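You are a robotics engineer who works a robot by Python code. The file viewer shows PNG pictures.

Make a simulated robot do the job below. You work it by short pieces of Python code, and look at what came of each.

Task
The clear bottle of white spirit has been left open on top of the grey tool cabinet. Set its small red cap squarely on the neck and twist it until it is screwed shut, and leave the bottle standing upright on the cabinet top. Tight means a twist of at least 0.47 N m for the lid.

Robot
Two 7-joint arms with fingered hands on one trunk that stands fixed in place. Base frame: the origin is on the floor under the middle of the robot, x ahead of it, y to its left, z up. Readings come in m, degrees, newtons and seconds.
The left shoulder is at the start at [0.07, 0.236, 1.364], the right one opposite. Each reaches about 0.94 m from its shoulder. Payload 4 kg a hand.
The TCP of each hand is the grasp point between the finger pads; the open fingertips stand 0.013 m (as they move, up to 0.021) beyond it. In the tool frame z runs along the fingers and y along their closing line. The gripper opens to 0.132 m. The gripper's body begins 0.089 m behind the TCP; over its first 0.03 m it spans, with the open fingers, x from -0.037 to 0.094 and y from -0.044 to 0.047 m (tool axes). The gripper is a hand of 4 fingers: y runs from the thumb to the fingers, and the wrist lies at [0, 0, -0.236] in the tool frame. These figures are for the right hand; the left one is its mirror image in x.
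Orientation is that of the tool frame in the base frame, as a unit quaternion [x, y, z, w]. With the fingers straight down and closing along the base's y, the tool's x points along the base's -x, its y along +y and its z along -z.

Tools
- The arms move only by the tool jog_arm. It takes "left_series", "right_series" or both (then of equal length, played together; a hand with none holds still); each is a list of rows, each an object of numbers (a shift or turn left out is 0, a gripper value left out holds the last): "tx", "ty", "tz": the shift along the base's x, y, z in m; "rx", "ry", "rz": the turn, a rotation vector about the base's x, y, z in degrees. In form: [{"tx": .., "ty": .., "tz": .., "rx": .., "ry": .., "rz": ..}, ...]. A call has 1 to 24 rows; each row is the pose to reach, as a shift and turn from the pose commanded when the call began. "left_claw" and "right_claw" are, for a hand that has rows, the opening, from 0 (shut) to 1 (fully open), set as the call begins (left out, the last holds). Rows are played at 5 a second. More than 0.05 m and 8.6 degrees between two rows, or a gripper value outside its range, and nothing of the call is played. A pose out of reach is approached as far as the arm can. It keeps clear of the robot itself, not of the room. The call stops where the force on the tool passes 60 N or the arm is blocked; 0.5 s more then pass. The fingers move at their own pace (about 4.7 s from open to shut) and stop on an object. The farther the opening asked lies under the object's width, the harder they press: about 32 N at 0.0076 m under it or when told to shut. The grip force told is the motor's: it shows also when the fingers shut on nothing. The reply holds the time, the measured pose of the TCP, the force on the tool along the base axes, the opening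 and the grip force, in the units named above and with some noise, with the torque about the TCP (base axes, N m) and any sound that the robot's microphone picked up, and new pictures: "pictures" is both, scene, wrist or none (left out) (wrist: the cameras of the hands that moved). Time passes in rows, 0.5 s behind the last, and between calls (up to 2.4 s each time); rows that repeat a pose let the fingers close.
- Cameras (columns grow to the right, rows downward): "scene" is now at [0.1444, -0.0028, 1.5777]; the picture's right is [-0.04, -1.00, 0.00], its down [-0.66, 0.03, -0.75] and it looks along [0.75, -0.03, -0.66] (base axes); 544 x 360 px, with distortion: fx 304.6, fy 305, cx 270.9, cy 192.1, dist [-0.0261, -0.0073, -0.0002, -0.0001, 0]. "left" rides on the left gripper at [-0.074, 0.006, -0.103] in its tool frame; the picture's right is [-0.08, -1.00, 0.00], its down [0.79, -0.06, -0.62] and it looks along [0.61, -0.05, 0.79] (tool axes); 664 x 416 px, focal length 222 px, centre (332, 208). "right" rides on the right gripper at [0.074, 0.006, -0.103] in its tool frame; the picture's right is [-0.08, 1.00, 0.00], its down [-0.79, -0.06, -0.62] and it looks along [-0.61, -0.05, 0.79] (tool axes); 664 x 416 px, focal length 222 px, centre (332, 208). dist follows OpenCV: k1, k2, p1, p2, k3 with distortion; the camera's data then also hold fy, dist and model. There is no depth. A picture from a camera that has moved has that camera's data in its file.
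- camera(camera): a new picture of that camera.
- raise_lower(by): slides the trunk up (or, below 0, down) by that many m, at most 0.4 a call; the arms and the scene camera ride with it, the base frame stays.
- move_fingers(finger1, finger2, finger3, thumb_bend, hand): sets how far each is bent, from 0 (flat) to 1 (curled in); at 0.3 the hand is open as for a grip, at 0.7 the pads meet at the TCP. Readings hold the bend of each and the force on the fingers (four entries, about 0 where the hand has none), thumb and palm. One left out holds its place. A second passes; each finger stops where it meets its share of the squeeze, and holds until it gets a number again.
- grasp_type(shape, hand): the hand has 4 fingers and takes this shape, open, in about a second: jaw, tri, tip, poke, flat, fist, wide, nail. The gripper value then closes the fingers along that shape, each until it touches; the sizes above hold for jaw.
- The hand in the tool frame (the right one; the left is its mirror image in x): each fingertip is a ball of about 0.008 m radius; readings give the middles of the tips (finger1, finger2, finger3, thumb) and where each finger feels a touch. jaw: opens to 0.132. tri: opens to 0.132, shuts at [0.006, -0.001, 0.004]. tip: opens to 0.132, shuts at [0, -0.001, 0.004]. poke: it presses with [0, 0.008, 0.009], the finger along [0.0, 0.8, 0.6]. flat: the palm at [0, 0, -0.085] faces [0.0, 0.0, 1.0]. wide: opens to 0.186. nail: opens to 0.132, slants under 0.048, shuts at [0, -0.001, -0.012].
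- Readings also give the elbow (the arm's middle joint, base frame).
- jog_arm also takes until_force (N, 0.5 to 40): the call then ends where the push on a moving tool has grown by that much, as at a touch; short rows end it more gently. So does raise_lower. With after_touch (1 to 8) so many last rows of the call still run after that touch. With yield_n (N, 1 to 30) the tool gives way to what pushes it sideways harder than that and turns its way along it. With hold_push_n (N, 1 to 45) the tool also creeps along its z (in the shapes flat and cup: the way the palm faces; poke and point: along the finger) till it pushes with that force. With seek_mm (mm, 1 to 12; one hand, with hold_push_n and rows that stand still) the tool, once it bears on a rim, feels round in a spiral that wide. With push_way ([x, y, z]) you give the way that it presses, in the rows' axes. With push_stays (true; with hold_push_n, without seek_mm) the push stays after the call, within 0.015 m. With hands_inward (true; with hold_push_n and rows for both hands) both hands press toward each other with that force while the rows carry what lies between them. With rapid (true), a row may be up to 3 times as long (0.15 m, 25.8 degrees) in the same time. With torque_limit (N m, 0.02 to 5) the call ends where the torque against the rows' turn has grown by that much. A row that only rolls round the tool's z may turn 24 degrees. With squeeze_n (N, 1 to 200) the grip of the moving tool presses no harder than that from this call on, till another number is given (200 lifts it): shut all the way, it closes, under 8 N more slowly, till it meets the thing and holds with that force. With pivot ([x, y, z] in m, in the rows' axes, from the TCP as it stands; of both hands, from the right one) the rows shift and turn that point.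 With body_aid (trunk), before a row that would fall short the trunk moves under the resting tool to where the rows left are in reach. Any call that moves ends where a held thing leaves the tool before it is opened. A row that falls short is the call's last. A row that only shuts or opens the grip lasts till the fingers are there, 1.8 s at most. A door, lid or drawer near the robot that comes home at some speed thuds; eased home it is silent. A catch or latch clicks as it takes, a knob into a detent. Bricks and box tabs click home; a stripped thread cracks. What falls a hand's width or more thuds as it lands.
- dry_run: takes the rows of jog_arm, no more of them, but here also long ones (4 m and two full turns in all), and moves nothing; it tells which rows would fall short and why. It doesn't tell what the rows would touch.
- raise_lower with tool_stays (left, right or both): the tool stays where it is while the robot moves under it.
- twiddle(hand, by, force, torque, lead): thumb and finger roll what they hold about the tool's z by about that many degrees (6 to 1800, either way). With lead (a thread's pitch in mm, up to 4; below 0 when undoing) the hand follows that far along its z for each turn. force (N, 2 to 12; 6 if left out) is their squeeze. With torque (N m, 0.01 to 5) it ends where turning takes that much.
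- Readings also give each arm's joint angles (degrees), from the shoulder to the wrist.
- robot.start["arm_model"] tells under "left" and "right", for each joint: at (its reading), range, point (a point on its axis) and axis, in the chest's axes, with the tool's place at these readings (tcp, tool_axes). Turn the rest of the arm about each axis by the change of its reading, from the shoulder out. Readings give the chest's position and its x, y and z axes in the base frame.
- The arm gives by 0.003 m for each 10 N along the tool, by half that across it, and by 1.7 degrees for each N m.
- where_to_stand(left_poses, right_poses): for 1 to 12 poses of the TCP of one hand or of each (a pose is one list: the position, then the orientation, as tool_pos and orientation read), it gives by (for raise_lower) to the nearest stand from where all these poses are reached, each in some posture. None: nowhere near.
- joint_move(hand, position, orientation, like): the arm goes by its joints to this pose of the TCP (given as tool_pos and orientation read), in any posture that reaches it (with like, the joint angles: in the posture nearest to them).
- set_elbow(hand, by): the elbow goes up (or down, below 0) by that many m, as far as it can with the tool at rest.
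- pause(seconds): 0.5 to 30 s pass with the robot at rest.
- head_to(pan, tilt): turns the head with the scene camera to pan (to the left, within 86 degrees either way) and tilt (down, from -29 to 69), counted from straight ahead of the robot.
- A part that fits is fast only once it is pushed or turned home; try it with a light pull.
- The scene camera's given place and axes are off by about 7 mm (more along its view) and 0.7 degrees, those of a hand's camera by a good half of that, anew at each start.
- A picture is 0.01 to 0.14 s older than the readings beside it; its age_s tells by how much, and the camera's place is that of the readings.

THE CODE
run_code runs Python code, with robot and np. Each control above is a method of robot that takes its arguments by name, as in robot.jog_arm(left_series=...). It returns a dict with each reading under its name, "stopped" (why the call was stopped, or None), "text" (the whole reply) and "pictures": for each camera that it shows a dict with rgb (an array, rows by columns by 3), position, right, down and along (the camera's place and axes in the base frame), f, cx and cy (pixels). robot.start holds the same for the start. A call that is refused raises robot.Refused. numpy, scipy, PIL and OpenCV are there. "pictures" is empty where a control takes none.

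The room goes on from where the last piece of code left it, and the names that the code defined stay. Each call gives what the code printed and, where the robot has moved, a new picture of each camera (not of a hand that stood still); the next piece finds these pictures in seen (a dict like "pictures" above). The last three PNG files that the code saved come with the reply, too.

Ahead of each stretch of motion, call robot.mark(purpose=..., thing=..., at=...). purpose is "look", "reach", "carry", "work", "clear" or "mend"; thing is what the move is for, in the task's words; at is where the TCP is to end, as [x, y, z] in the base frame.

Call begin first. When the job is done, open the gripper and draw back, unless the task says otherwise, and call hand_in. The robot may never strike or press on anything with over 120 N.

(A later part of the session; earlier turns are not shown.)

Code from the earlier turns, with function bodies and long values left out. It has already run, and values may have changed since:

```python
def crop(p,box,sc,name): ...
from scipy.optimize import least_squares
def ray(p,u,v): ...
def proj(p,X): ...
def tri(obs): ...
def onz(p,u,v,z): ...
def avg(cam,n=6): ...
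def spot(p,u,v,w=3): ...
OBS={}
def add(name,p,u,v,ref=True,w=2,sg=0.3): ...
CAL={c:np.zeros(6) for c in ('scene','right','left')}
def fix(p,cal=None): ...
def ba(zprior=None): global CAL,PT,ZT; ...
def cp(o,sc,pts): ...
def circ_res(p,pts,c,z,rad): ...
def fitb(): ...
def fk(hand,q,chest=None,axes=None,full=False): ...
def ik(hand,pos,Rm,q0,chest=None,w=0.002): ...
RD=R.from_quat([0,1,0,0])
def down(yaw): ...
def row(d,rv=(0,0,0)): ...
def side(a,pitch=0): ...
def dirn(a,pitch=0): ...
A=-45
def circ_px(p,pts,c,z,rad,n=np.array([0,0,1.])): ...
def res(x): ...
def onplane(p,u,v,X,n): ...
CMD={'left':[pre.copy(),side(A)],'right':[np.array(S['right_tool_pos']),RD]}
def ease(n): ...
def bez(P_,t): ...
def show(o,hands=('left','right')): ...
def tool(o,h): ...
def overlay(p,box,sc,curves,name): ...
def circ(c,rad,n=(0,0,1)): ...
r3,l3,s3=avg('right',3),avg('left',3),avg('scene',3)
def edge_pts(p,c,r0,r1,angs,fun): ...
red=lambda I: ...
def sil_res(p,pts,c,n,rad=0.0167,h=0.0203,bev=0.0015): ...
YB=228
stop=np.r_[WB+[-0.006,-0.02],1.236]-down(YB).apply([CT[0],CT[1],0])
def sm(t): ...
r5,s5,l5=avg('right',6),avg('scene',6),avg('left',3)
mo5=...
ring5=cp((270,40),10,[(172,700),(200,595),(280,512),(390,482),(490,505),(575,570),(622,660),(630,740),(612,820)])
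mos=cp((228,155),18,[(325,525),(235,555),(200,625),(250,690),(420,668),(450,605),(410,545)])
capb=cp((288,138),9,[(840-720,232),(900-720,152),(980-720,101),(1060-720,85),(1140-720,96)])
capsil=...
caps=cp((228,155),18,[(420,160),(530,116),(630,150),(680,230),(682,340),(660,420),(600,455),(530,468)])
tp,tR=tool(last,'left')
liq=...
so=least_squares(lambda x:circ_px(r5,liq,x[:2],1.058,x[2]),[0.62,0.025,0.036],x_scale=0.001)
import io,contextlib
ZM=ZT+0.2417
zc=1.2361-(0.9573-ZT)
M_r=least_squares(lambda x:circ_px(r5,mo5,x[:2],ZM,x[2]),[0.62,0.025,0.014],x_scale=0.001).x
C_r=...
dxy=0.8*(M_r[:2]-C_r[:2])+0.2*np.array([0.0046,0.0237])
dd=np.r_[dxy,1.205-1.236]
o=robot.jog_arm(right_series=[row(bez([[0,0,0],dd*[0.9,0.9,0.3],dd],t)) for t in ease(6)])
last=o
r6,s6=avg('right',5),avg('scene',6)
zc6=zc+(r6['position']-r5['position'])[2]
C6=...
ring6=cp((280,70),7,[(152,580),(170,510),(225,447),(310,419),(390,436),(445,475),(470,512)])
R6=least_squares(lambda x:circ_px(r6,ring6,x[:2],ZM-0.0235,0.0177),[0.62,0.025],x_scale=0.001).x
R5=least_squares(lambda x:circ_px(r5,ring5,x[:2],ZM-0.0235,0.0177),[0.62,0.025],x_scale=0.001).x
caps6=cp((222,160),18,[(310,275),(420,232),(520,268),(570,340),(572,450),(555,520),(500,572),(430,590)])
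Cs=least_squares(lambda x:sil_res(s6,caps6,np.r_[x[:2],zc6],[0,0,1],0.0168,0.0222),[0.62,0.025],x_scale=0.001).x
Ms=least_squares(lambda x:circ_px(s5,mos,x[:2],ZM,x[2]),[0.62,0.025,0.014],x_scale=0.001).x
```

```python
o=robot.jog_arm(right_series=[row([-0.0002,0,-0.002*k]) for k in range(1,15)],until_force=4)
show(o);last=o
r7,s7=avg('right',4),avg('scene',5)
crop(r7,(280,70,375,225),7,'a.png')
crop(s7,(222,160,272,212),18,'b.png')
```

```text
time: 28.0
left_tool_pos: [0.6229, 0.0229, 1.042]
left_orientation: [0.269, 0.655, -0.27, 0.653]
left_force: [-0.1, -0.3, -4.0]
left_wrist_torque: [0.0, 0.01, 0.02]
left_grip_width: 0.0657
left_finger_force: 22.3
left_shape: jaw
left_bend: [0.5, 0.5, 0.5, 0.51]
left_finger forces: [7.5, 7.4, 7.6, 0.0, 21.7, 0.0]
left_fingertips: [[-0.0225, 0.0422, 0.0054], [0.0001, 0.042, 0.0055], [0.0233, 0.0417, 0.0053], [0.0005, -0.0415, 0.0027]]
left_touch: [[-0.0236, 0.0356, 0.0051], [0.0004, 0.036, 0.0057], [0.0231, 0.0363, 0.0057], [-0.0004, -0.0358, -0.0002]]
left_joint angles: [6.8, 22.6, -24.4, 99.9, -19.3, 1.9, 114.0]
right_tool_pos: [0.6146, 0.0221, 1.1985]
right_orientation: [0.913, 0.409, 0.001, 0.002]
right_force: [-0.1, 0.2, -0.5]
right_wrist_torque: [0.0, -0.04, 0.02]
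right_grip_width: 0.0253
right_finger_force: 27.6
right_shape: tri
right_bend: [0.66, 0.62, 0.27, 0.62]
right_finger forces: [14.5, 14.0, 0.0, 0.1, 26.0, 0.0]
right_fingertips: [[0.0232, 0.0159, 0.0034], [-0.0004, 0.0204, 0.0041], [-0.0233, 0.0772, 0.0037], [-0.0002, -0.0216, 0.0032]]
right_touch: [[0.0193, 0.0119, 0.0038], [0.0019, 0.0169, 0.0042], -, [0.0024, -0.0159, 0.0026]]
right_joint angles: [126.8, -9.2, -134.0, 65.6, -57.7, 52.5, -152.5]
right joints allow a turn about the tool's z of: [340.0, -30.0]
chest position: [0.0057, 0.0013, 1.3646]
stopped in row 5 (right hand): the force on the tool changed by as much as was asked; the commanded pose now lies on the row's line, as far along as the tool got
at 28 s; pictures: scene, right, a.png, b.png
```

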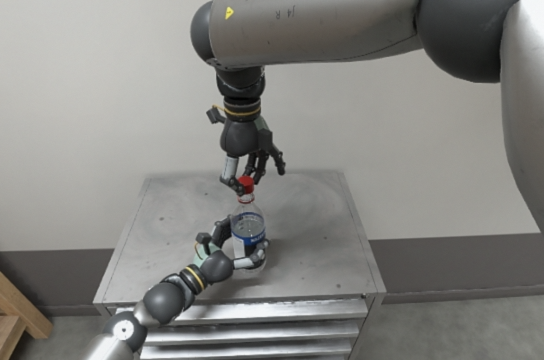

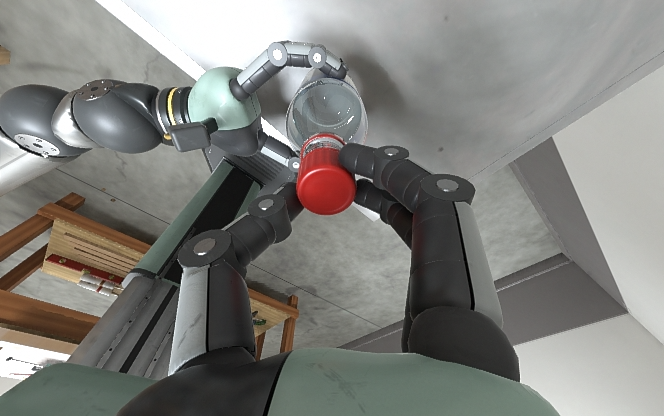

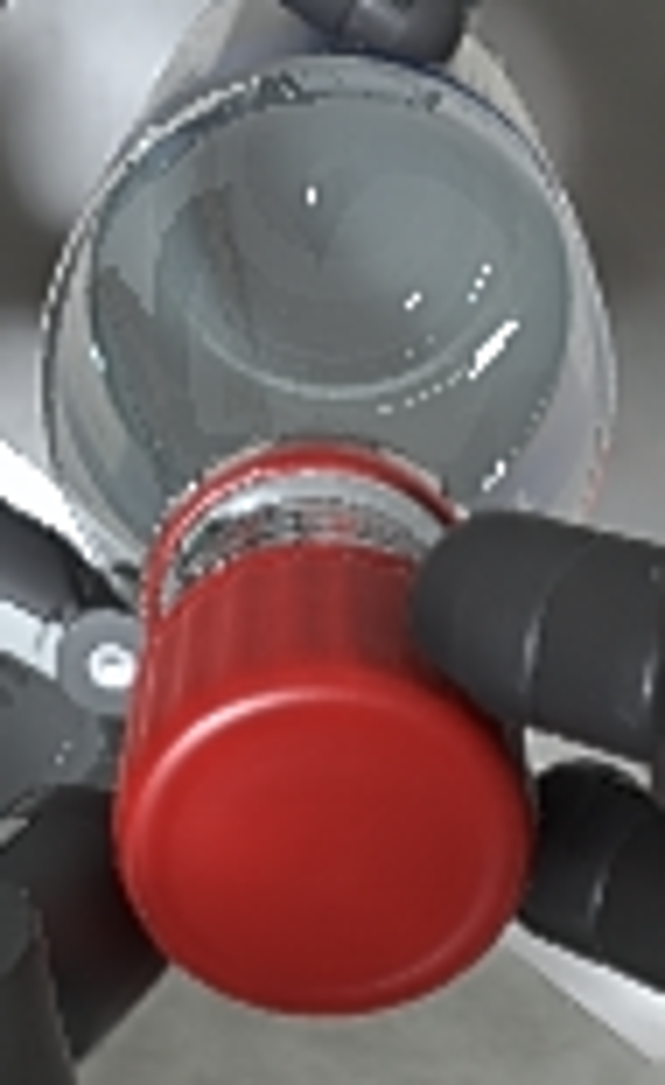

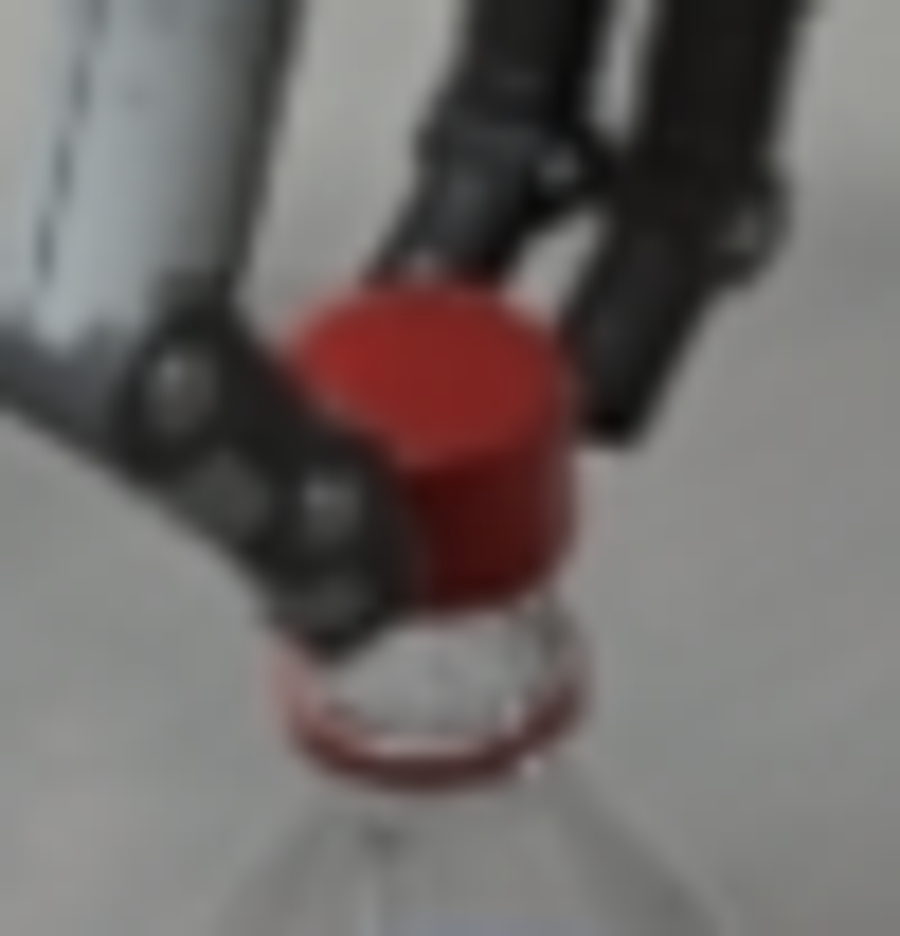

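```python
zc7=zc+(r7['position']-r5['position'])[2]
ring7=cp((280,70),7,[(140,610),(146,560),(175,502),(230,459),(305,440),(380,453),(430,483),(460,515)])
C7=least_squares(lambda x:sil_res(r7,capsil,np.r_[x[:2],zc7],[0,0,1],x[2],x[3]),[0.62,0.025,0.0167,0.0203],x_scale=0.001).x
for zz in (0.021,0.0235,0.026):
    so=least_squares(lambda x:circ_px(r7,ring7,x[:2],ZM-zz,x[2]),[0.62,0.025,0.017],x_scale=0.001);print(zz,'ring',so.x,so.fun.round(1),'ring-cap in tool',down(YB).inv().apply(np.r_[so.x[:2]-C7[:2],0]))
print('cap',C7,zc7,'shift',r7['position']-r6['position'])
q=fix(r7);c=C7[:2]
overlay(r7,(290,120,365,220),11,[(proj(q,circ(np.r_[c,zc7],0.0168)),(0,255,0)),(proj(q,circ(np.r_[c,zc7+0.0228],0.0150)),(0,255,0)),(proj(q,circ(np.r_[c,ZM-0.0235],0.0177)),(255,255,0)),(proj(q,circ(np.r_[c,ZM-0.020],0.0143)),(0,255,255))],'a.png')
q=fix(s7);c=Ms[:2]
overlay(s7,(228,168,266,210),24,[(proj(q,circ(np.r_[c,zc7],0.0168)),(0,255,0)),(proj(q,circ(np.r_[c,zc7+0.0222],0.0160)),(0,255,0)),(proj(q,circ(np.r_[c,ZM-0.0235],0.0177)),(255,255,0))],'b.png')
```

```text
0.021 ring [0.6196 0.0284 0.0174] [ 0.  -0.1  0.1 -0.   0.  -0.  -0.   0. ] ring-cap in tool [ 0.001  -0.0016  0.    ]
0.0235 ring [0.6187 0.0276 0.0177] [ 0.  -0.1  0.1 -0.   0.  -0.  -0.   0. ] ring-cap in tool [-0.0002 -0.0018  0.    ]
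0.026 ring [0.6178 0.0268 0.018 ] [ 0.  -0.1  0.1 -0.   0.  -0.  -0.   0. ] ring-cap in tool [-0.0014 -0.0019  0.    ]
cap [0.6202 0.0266 0.0168 0.0228] 1.1824616304404152 shift [-0.0001  0.0011 -0.0064]
at 28 s; pictures: a.png, b.png
```

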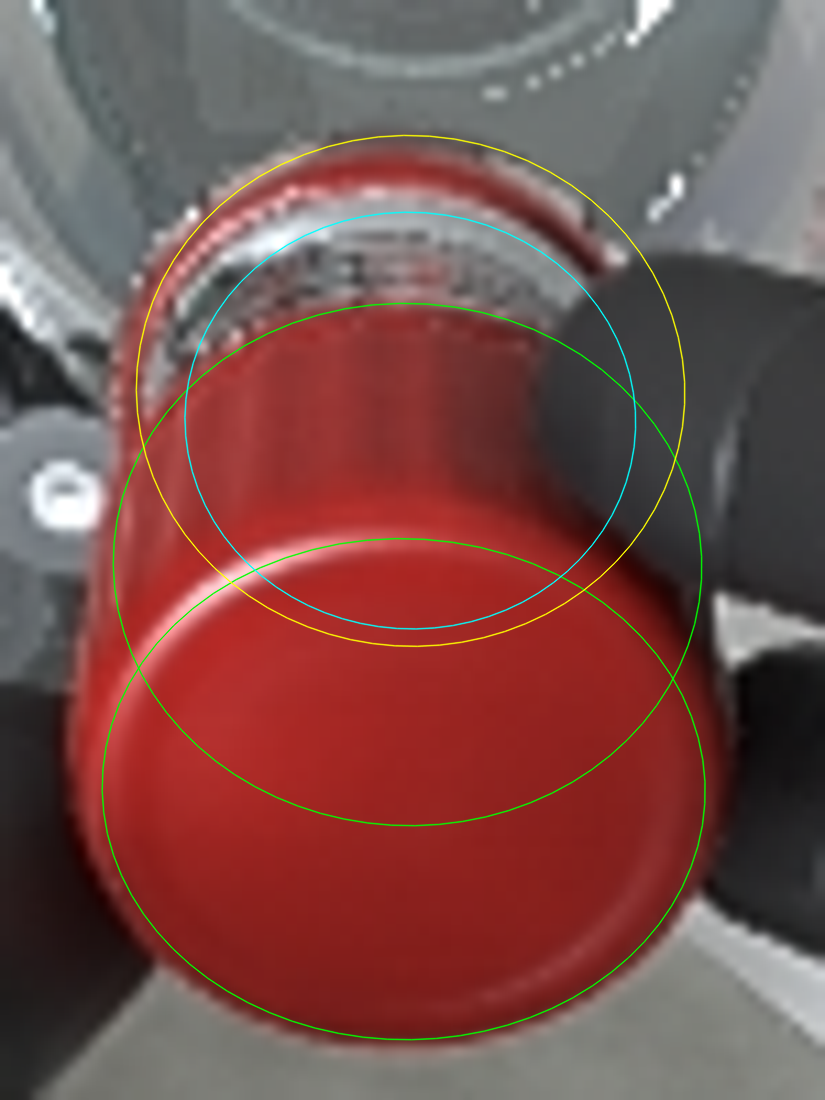

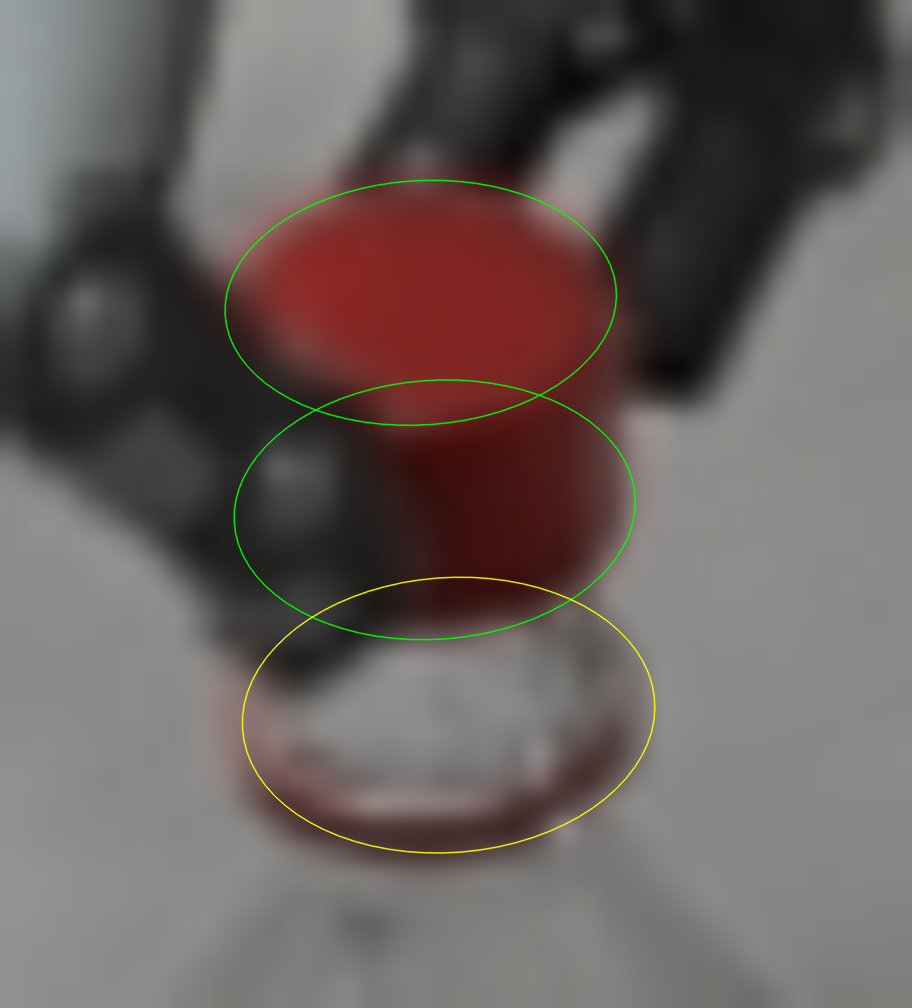

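```python
sh=np.array([-0.0010,0.0013])
rows=[row(np.r_[sh*0.7,0.0007]),row(np.r_[sh,0.0005])]+[row(np.r_[sh,-0.0015*k]) for k in range(1,15)]
o=robot.jog_arm(right_series=rows,until_force=5)
show(o);last=o
r8,s8=avg('right',4),avg('scene',5)
crop(r8,(290,120,365,220),11,'a.png')
crop(s8,(228,168,266,210),24,'b.png')
```

```text
time: 31.8
left_tool_pos: [0.6226, 0.0228, 1.0422]
left_orientation: [0.269, 0.654, -0.27, 0.654]
left_force: [0.0, -0.1, -3.8]
left_wrist_torque: [-0.02, 0.02, 0.01]
left_grip_width: 0.0657
left_finger_force: 22.3
left_shape: jaw
left_bend: [0.5, 0.5, 0.5, 0.51]
left_finger forces: [7.8, 7.5, 7.6, 0.0, 21.5, 0.1]
left_fingertips: [[-0.0225, 0.0422, 0.0054], [0.0001, 0.042, 0.0055], [0.0233, 0.0417, 0.0053], [0.0005, -0.0415, 0.0027]]
left_touch: [[-0.0227, 0.0358, 0.005], [-0.0002, 0.036, 0.0049], [0.0231, 0.0358, 0.0051], [0.0003, -0.0359, -0.0019]]
left_joint angles: [6.8, 22.6, -24.4, 99.9, -19.3, 1.9, 114.1]
right_tool_pos: [0.6125, 0.0234, 1.1829]
right_orientation: [0.913, 0.408, 0.002, 0.003]
right_force: [0.4, -0.7, 2.5]
right_wrist_torque: [-0.03, -0.09, 0.0]
right_grip_width: 0.0253
right_finger_force: 28.1
right_shape: tri
right_bend: [0.66, 0.63, 0.27, 0.62]
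right_finger forces: [14.6, 15.1, 0.0, 0.0, 26.5, 0.0]
right_fingertips: [[0.0232, 0.0159, 0.0034], [-0.0004, 0.0204, 0.0041], [-0.0233, 0.0772, 0.0037], [-0.0005, -0.0219, 0.0032]]
right_touch: [[0.019, 0.0125, 0.0043], [0.0019, 0.0157, 0.0041], -, [0.0023, -0.0159, 0.0027]]
right_joint angles: [125.6, -8.8, -133.5, 66.6, -57.0, 50.4, -151.4]
right joints allow a turn about the tool's z of: [340.0, -30.0]
chest position: [0.0053, 0.001, 1.3646]
stopped in row 16 (right hand): the force on the tool changed by as much as was asked; the commanded pose now lies on the row's line, as far along as the tool got
at 32 s; pictures: scene, right, left, a.png, b.png
```

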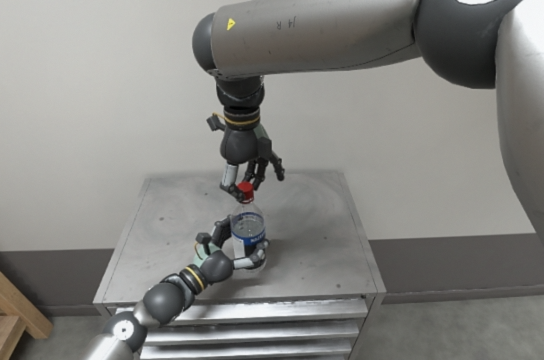

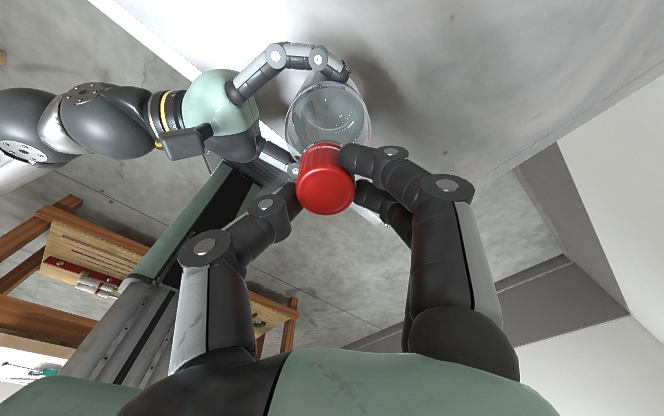

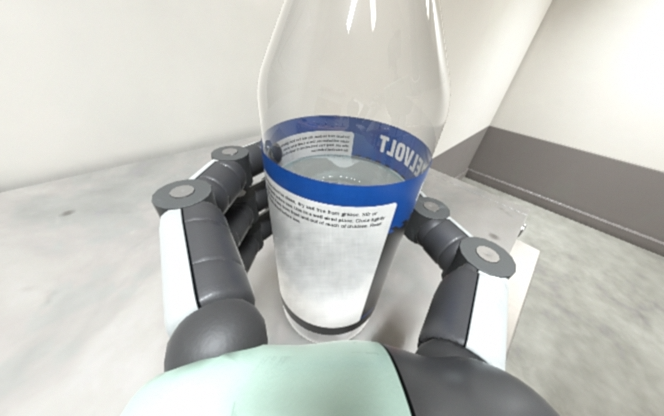

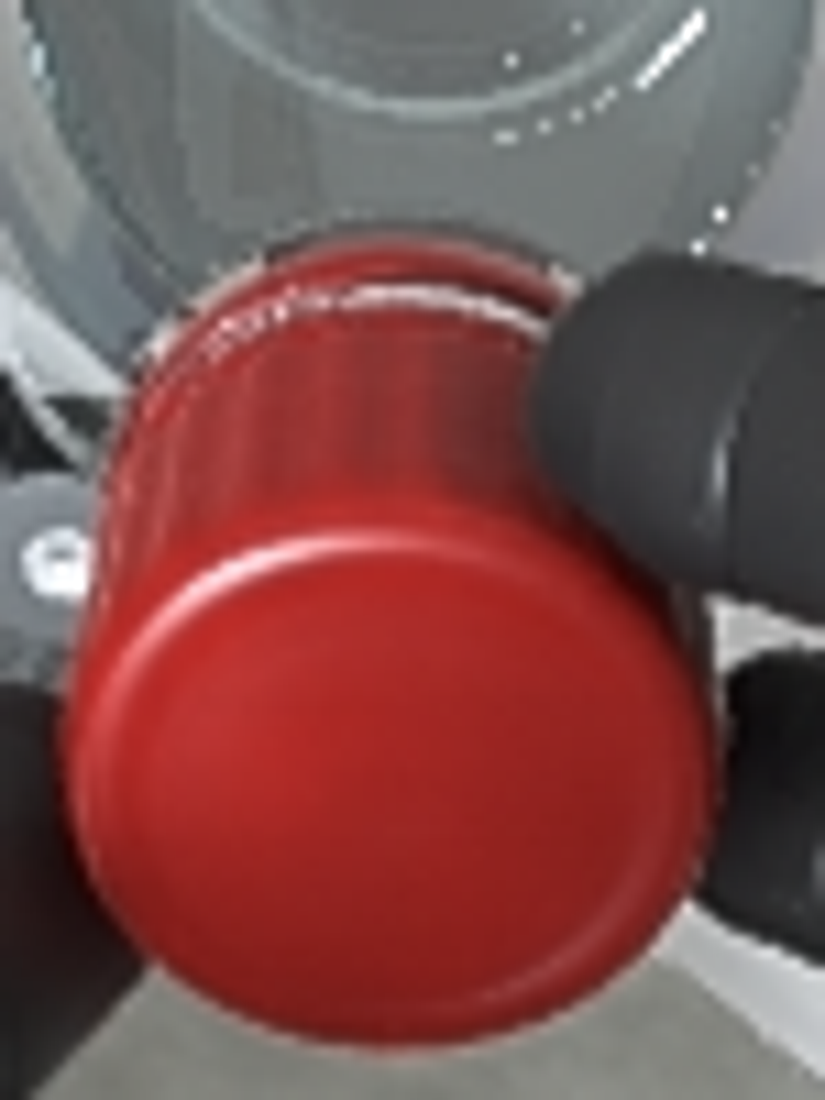

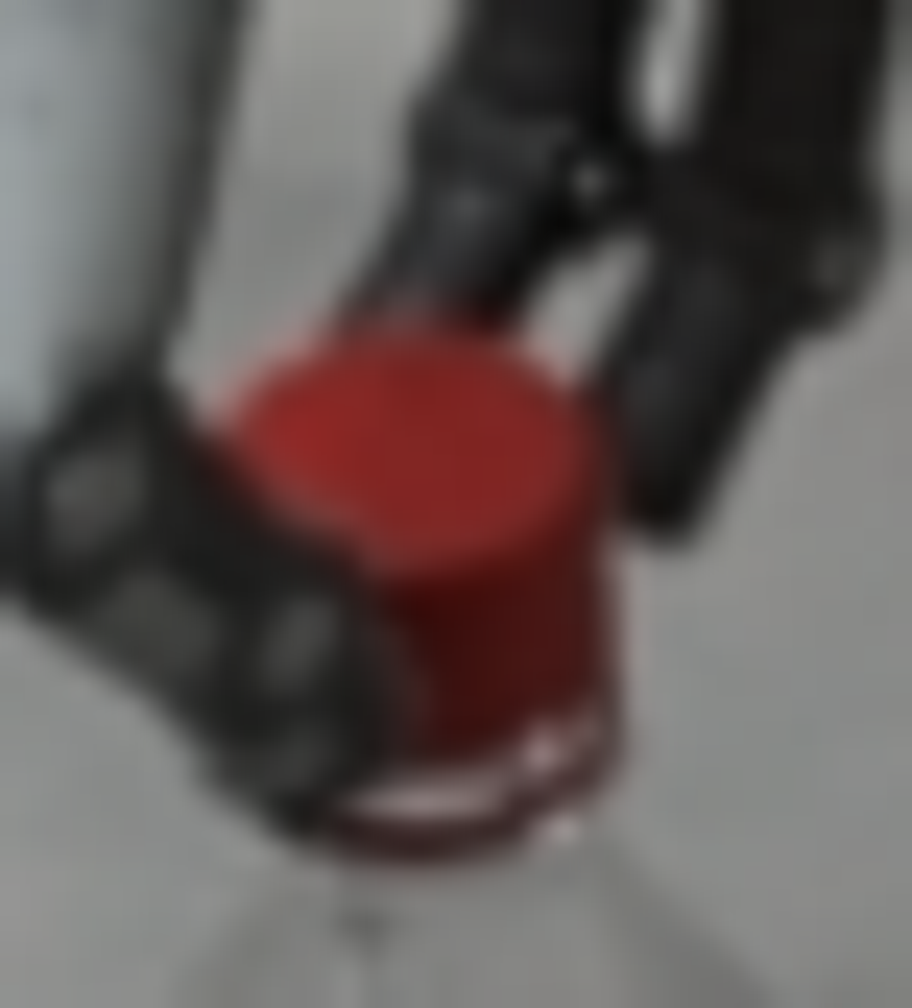

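```python
def turn(total,n,tl,push=4,**kw):
    global last
    tp,tR=tool(last,'right');pv=tR.apply([0.0067,0.0003,0]);pv[2]=0
    if push: kw['hold_push_n']=push
    if tl: kw['torque_limit']=tl
    o=robot.jog_arm(right_series=[row([0,0,0],(0,0,total*k/n)) for k in range(1,n+1)],pivot=[float(x) for x in pv],**kw)
    show(o);last=o
    tp2,tR2=tool(o,'right');print('yaw',(tR2*RD.inv()).as_euler('xyz',degrees=True),'cap centre',tp2+tR2.apply([0.0067,0.0003,0]))
    return o
l8=avg('left',3)
robot.mark(purpose="work",thing="small red cap, screw it shut",at=[0.62,0.03,1.18])
o=turn(-200,24,0.5)
```

```text
time: 37.0
left_tool_pos: [0.6223, 0.0226, 1.042]
left_orientation: [0.27, 0.654, -0.269, 0.654]
left_force: [-0.6, -1.8, -4.2]
left_wrist_torque: [0.02, -0.01, -0.02]
left_grip_width: 0.0657
left_finger_force: 22.2
left_shape: jaw
left_bend: [0.5, 0.5, 0.5, 0.51]
left_finger forces: [7.4, 7.5, 7.4, 0.0, 22.7, 0.1]
left_fingertips: [[-0.0225, 0.0422, 0.0054], [0.0001, 0.042, 0.0055], [0.0233, 0.0417, 0.0053], [0.0005, -0.0415, 0.0027]]
left_touch: [[-0.0234, 0.0358, 0.0049], [-0.0003, 0.0358, 0.0055], [0.0229, 0.0359, 0.0051], [0.0, -0.0362, -0.0008]]
left_joint angles: [6.8, 22.6, -24.5, 99.9, -19.3, 1.9, 113.9]
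right_tool_pos: [0.6238, 0.0315, 1.1816]
right_orientation: [-0.241, 0.97, 0.001, -0.002]
right_force: [1.5, 1.8, 4.6]
right_wrist_torque: [-0.02, 0.03, 0.02]
right_grip_width: 0.0254
right_finger_force: 28.5
right_shape: tri
right_bend: [0.66, 0.63, 0.27, 0.62]
right_finger forces: [15.8, 15.1, 0.1, 0.0, 27.8, 0.0]
right_fingertips: [[0.0234, 0.0154, 0.0036], [-0.0004, 0.0204, 0.0041], [-0.0233, 0.0772, 0.0037], [-0.0005, -0.0219, 0.0032]]
right_touch: [[0.0185, 0.0118, 0.0034], [0.0014, 0.0168, 0.0041], -, [0.0027, -0.0162, 0.0034]]
right_joint angles: [113.0, -10.8, -115.6, 46.2, -85.0, 36.9, 25.5]
right joints allow a turn about the tool's z of: [140.0, -230.0]
chest position: [0.005, 0.001, 1.3647]
yaw [ 0.1666  0.1949 27.9059] cap centre [0.6177 0.0286 1.1816]
at 37 s; pictures: scene, right, left
```

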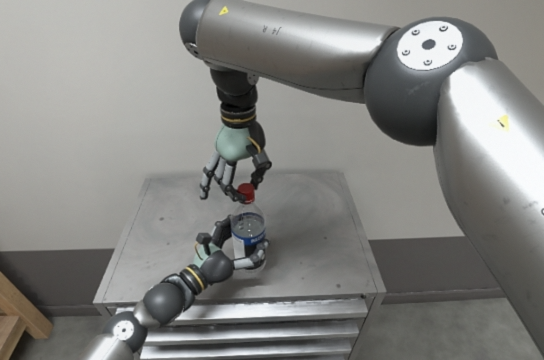

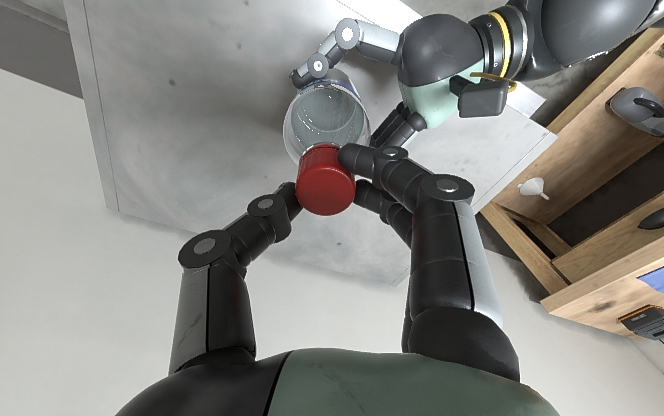

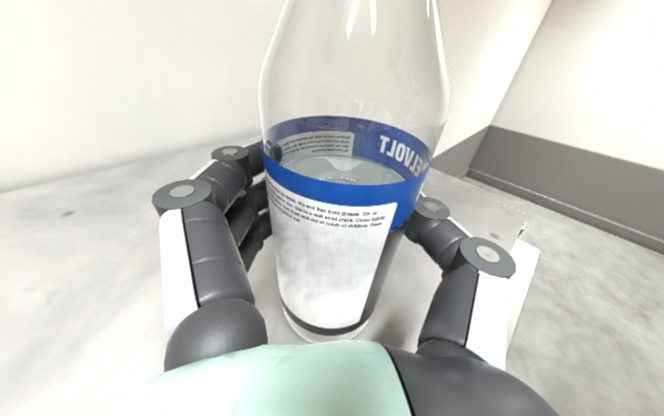

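```python
dr=robot.dry_run(right_series=[row([0,0,0],(0,0,-132*k/6)) for k in range(1,7)])['text'];print(dr)
if 'every row' in dr:
    o=turn(-132,24,0.56)
    r9,s9=avg('right',4),avg('scene',5)
    crop(r9,(290,120,365,220),11,'a.png')
    crop(s9,(228,168,266,210),24,'b.png')
```

```text
every row is in reach
right fingertips at the last pose, as now bent (base frame): [[0.643, 0.049, 1.176], [0.643, 0.026, 1.176], [0.692, -0.01, 1.176], [0.602, 0.036, 1.177]]
time: 41.3
left_tool_pos: [0.6252, 0.022, 1.0431]
left_orientation: [0.275, 0.652, -0.277, 0.65]
left_force: [1.8, -2.5, -4.0]
left_wrist_torque: [0.01, 0.09, -0.02]
left_grip_width: 0.0592
left_finger_force: 21.5
left_shape: jaw
left_bend: [0.52, 0.52, 0.52, 0.52]
left_finger forces: [6.2, 6.0, 6.1, 0.1, 18.1, 0.1]
left_fingertips: [[-0.0228, 0.0378, 0.0046], [0.0003, 0.0386, 0.0053], [0.0223, 0.0388, 0.0043], [0.0003, -0.038, 0.0033]]
left_touch: [[-0.0227, 0.0333, 0.0028], [0.0006, 0.0331, 0.0032], [0.0229, 0.0332, 0.0028], [0.0001, -0.0333, -0.0024]]
left_joint angles: [7.8, 22.9, -24.5, 99.2, -20.6, 2.5, 115.0]
right_tool_pos: [0.6209, 0.0256, 1.1813]
right_orientation: [0.404, 0.915, 0.005, -0.005]
right_force: [-0.9, 2.4, 0.2]
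right_wrist_torque: [0.08, -0.03, 0.04]
right_grip_width: 0.0257
right_finger_force: 28.7
right_shape: tri
right_bend: [0.66, 0.63, 0.27, 0.62]
right_finger forces: [18.2, 14.0, 0.0, 0.0, 27.9, 0.0]
right_fingertips: [[0.0234, 0.0154, 0.0036], [-0.0004, 0.0204, 0.0041], [-0.0233, 0.0772, 0.0037], [-0.0005, -0.0219, 0.0032]]
right_touch: [[0.0198, 0.0119, 0.0053], [0.0034, 0.0154, 0.0033], -, [0.0013, -0.0159, 0.0028]]
right_joint angles: [113.1, -7.6, -112.9, 50.6, -84.7, 34.4, 103.0]
right joints allow a turn about the tool's z of: [70.0, -310.0]
chest position: [0.0058, 0.0013, 1.3646]
stopped in row 15 (right hand): the torque grew by the amount asked; the commanded pose is now the measured one
yaw [  0.2927   0.7554 -47.6439] cap centre [0.6166 0.0308 1.1814]
at 41 s; pictures: scene, right, left, a.png, b.png
```

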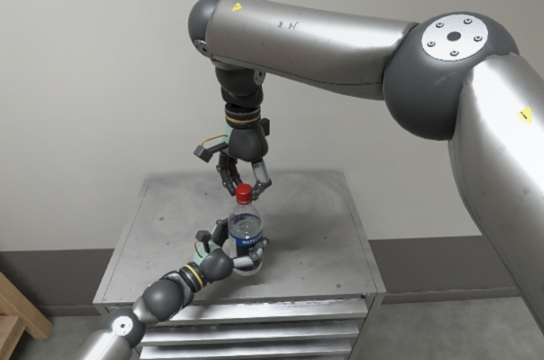

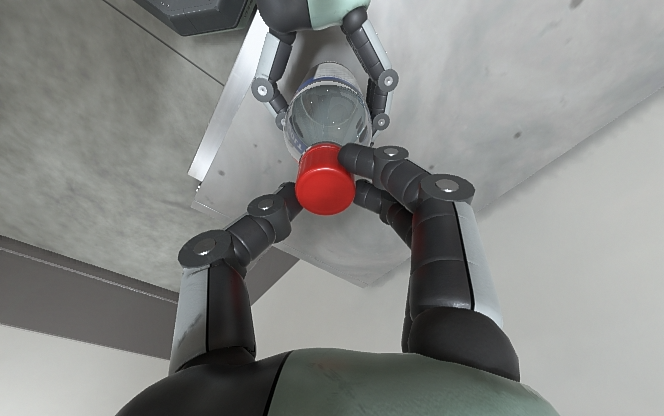

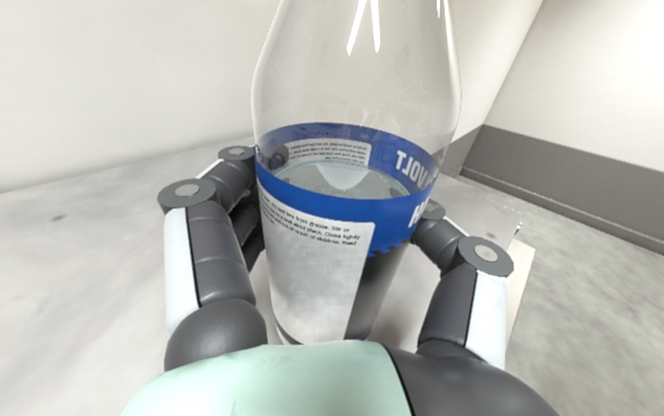

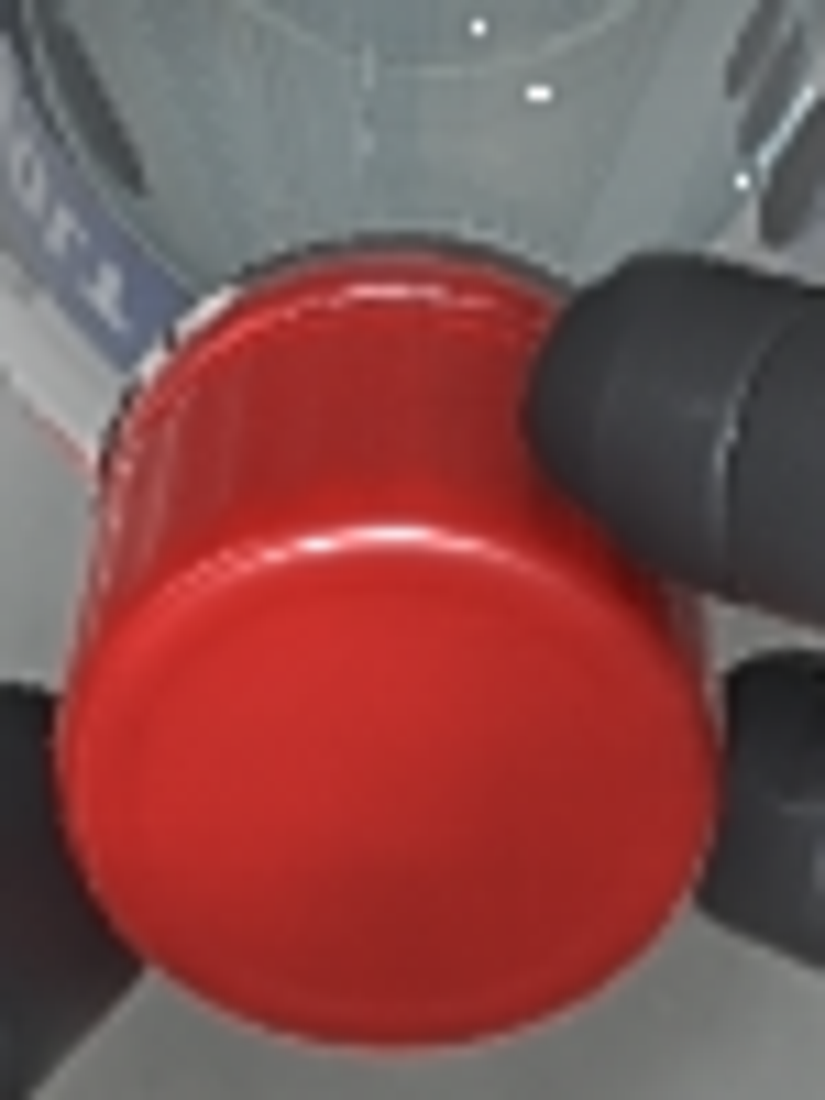

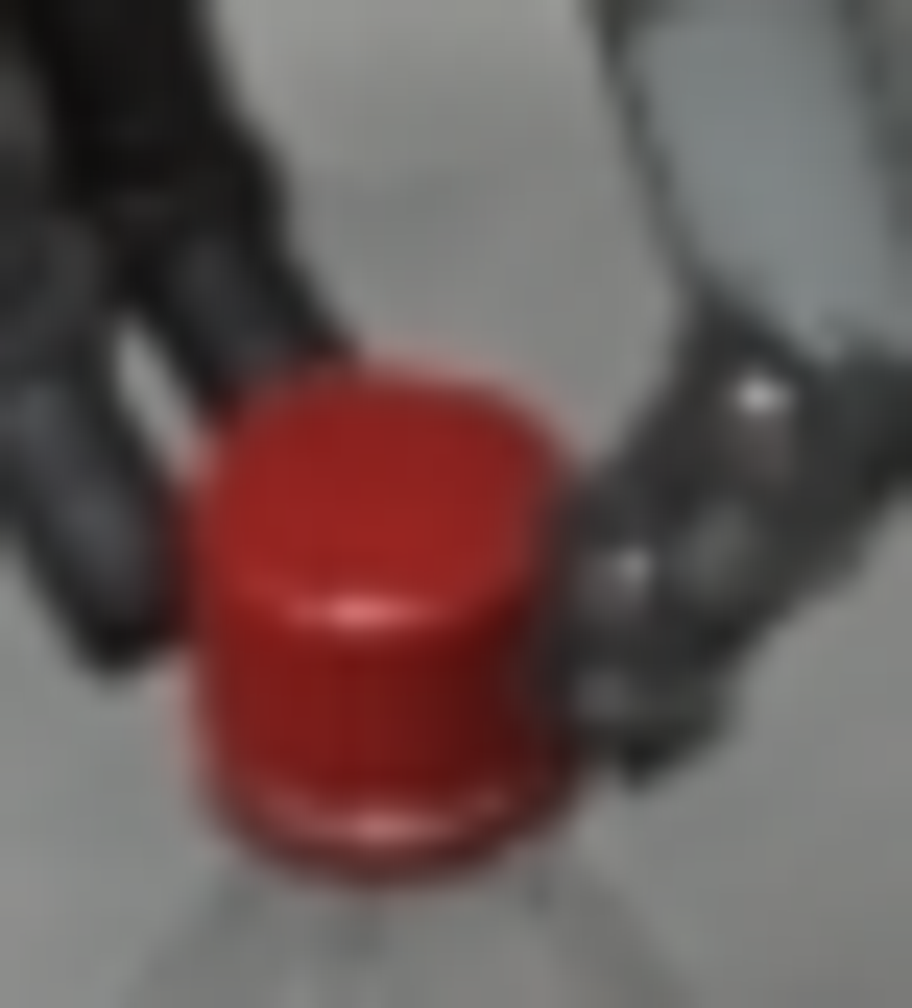

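```python
l9=avg('left',4)
crop(l9,(235,100,465,360),4,'a.png');crop(l8,(235,100,465,360),4,'b.png')
crop(s9,(205,170,285,290),8,'c.png')
print(l9['position'],l8['position'])
```

```text
[0.5582 0.1004 1.1179] [0.5532 0.1009 1.1164]
at 41 s; pictures: a.png, b.png, c.png
```

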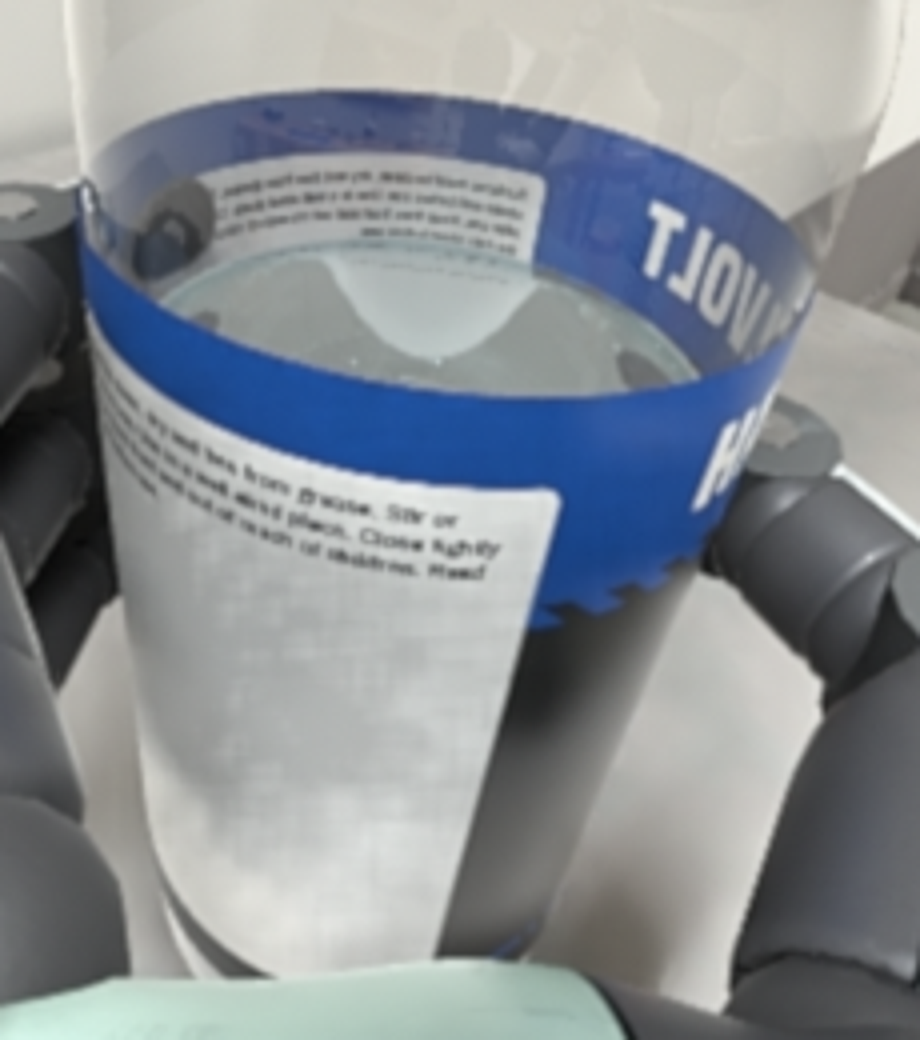

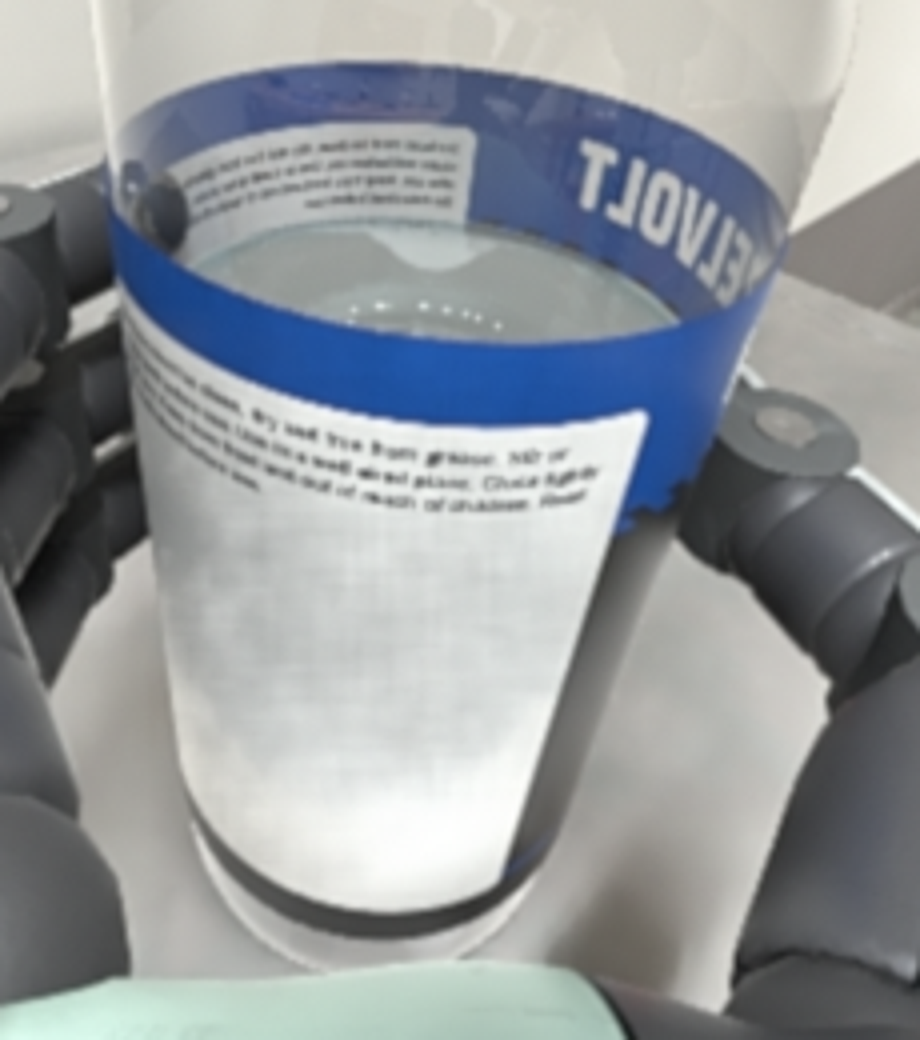

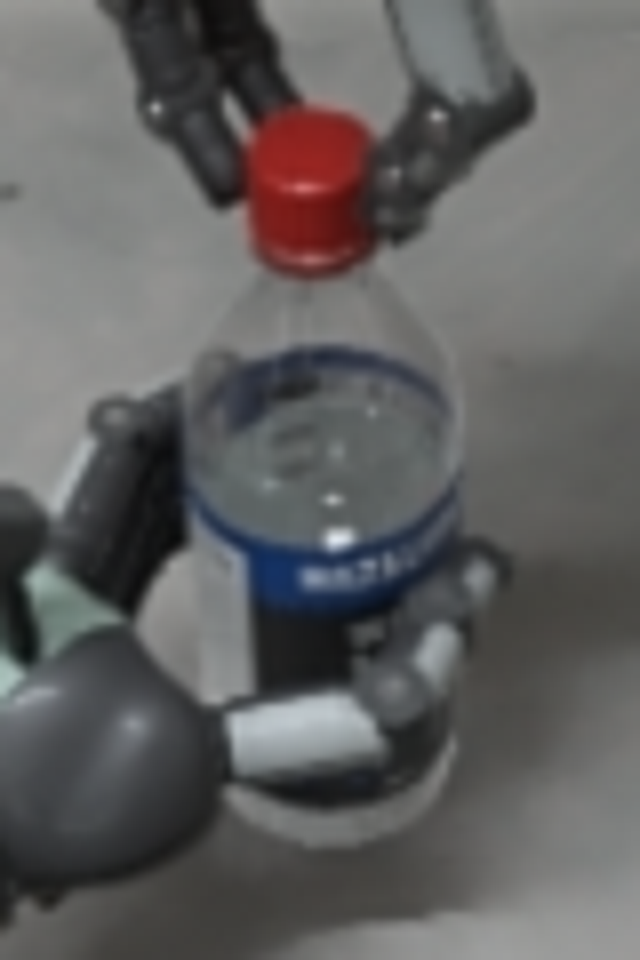

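```python
D9=(l9,cp((235,100),4,[(360,89),(200,111),(110,152),(84,245),(160,307),(300,366),(530,399),(690,385),(780,340),(790,230),(680,161),(520,108)]),cp((235,100),4,[(170,905),(225,972),(515,957)]))
D8=(l8,cp((235,100),4,[(380,60),(220,81),(135,120),(112,205),(190,272),(320,324),(510,346),(670,326),(755,287),(760,180),(660,118),(520,74)]),cp((235,100),4,[(200,830),(290,917),(400,939),(490,912),(545,860)]))
for p,lt,lb in (D8,D9):
    so=least_squares(lambda x:np.r_[circ_px(p,lt,x[:2],x[2],0.0379),circ_px(p,lb,x[3:5],x[2]-0.1155,0.0379)],[0.62,0.025,1.08,0.62,0.025],x_scale=0.001);print(so.x,so.fun.round(1))
tp,tR=tool(last,'left');c=so.x[:2]*0.68+so.x[3:5]*0.32
print('in tool',tR.inv().apply(np.r_[c,tp[2]]-tp))
print('left rot err',np.degrees((tR*side(A).inv()).as_rotvec()))
```

```text
[0.6169 0.0291 1.0795 0.6184 0.0268] [ 1.6  0.1 -0.9 -0.7  0.1  1.5  1.  -0.2 -1.  -0.2  0.3  1.5 -0.1 -0.   0.1  0.1 -0.2]
[0.616  0.0319 1.0792 0.6154 0.0354] [-0.3 -0.6  0.6  1.8 -1.2 -1.6 -1.1  0.7  0.9  0.7 -2.  -1.3  0.2 -0.2  0.1]
in tool [ 0.      0.0009 -0.0144]
left rot err [-0.0877  0.2117 -0.9503]
at 41 s; pictures: none, as the robot has not moved
```

```python
bk=side(A).apply([0,0.0005,-0.0175])
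robot.mark(purpose="mend",thing="bottle of white spirit, slipped in the left hand",at=[float(x) for x in tp+bk])
o=robot.jog_arm(left_series=[row(bk*t) for t in (0,0,0.1,0.4,0.8,1)],left_claw=0.64)
show(o);last=o
l10=avg('left',3);crop(l10,(235,100,465,360),4,'a.png')
```

```text
time: 44.2
left_tool_pos: [0.6112, 0.0329, 1.0425]
left_orientation: [0.274, 0.652, -0.276, 0.651]
left_force: [-0.6, -0.4, 1.0]
left_wrist_torque: [0.03, -0.01, -0.03]
left_grip_width: 0.082
left_finger_force: 0.0
left_shape: jaw
left_bend: [0.44, 0.45, 0.45, 0.45]
left_finger forces: [0.1, 0.1, 0.0, 0.1, 0.0, 0.0]
left_fingertips: [[-0.0224, 0.0497, 0.0057], [0.0003, 0.0502, 0.006], [0.0235, 0.0498, 0.0045], [-0.0004, -0.0519, 0.0037]]
left_joint angles: [5.2, 24.5, -23.3, 101.7, -20.5, 2.9, 115.3]
right_tool_pos: [0.6207, 0.0253, 1.1814]
right_orientation: [0.405, 0.914, 0.005, -0.004]
right_force: [-0.2, 0.6, 0.7]
right_wrist_torque: [0.06, 0.0, 0.01]
right_grip_width: 0.0257
right_finger_force: 27.9
right_shape: tri
right_bend: [0.66, 0.63, 0.27, 0.62]
right_finger forces: [17.6, 14.5, 0.0, 0.0, 27.8, 0.1]
right_fingertips: [[0.0234, 0.0154, 0.0036], [-0.0004, 0.0204, 0.0041], [-0.0233, 0.0772, 0.0037], [-0.0005, -0.0219, 0.0032]]
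right_touch: [[0.019, 0.0122, 0.0044], [0.003, 0.0161, 0.0046], -, [0.0023, -0.0156, 0.0036]]
right_joint angles: [113.0, -7.6, -113.0, 50.6, -84.7, 34.3, 103.1]
left joints allow a turn about the tool's z of: [320.0, -80.0]
chest position: [0.0047, 0.001, 1.3644]
at 44 s; pictures: scene, left, a.png
```

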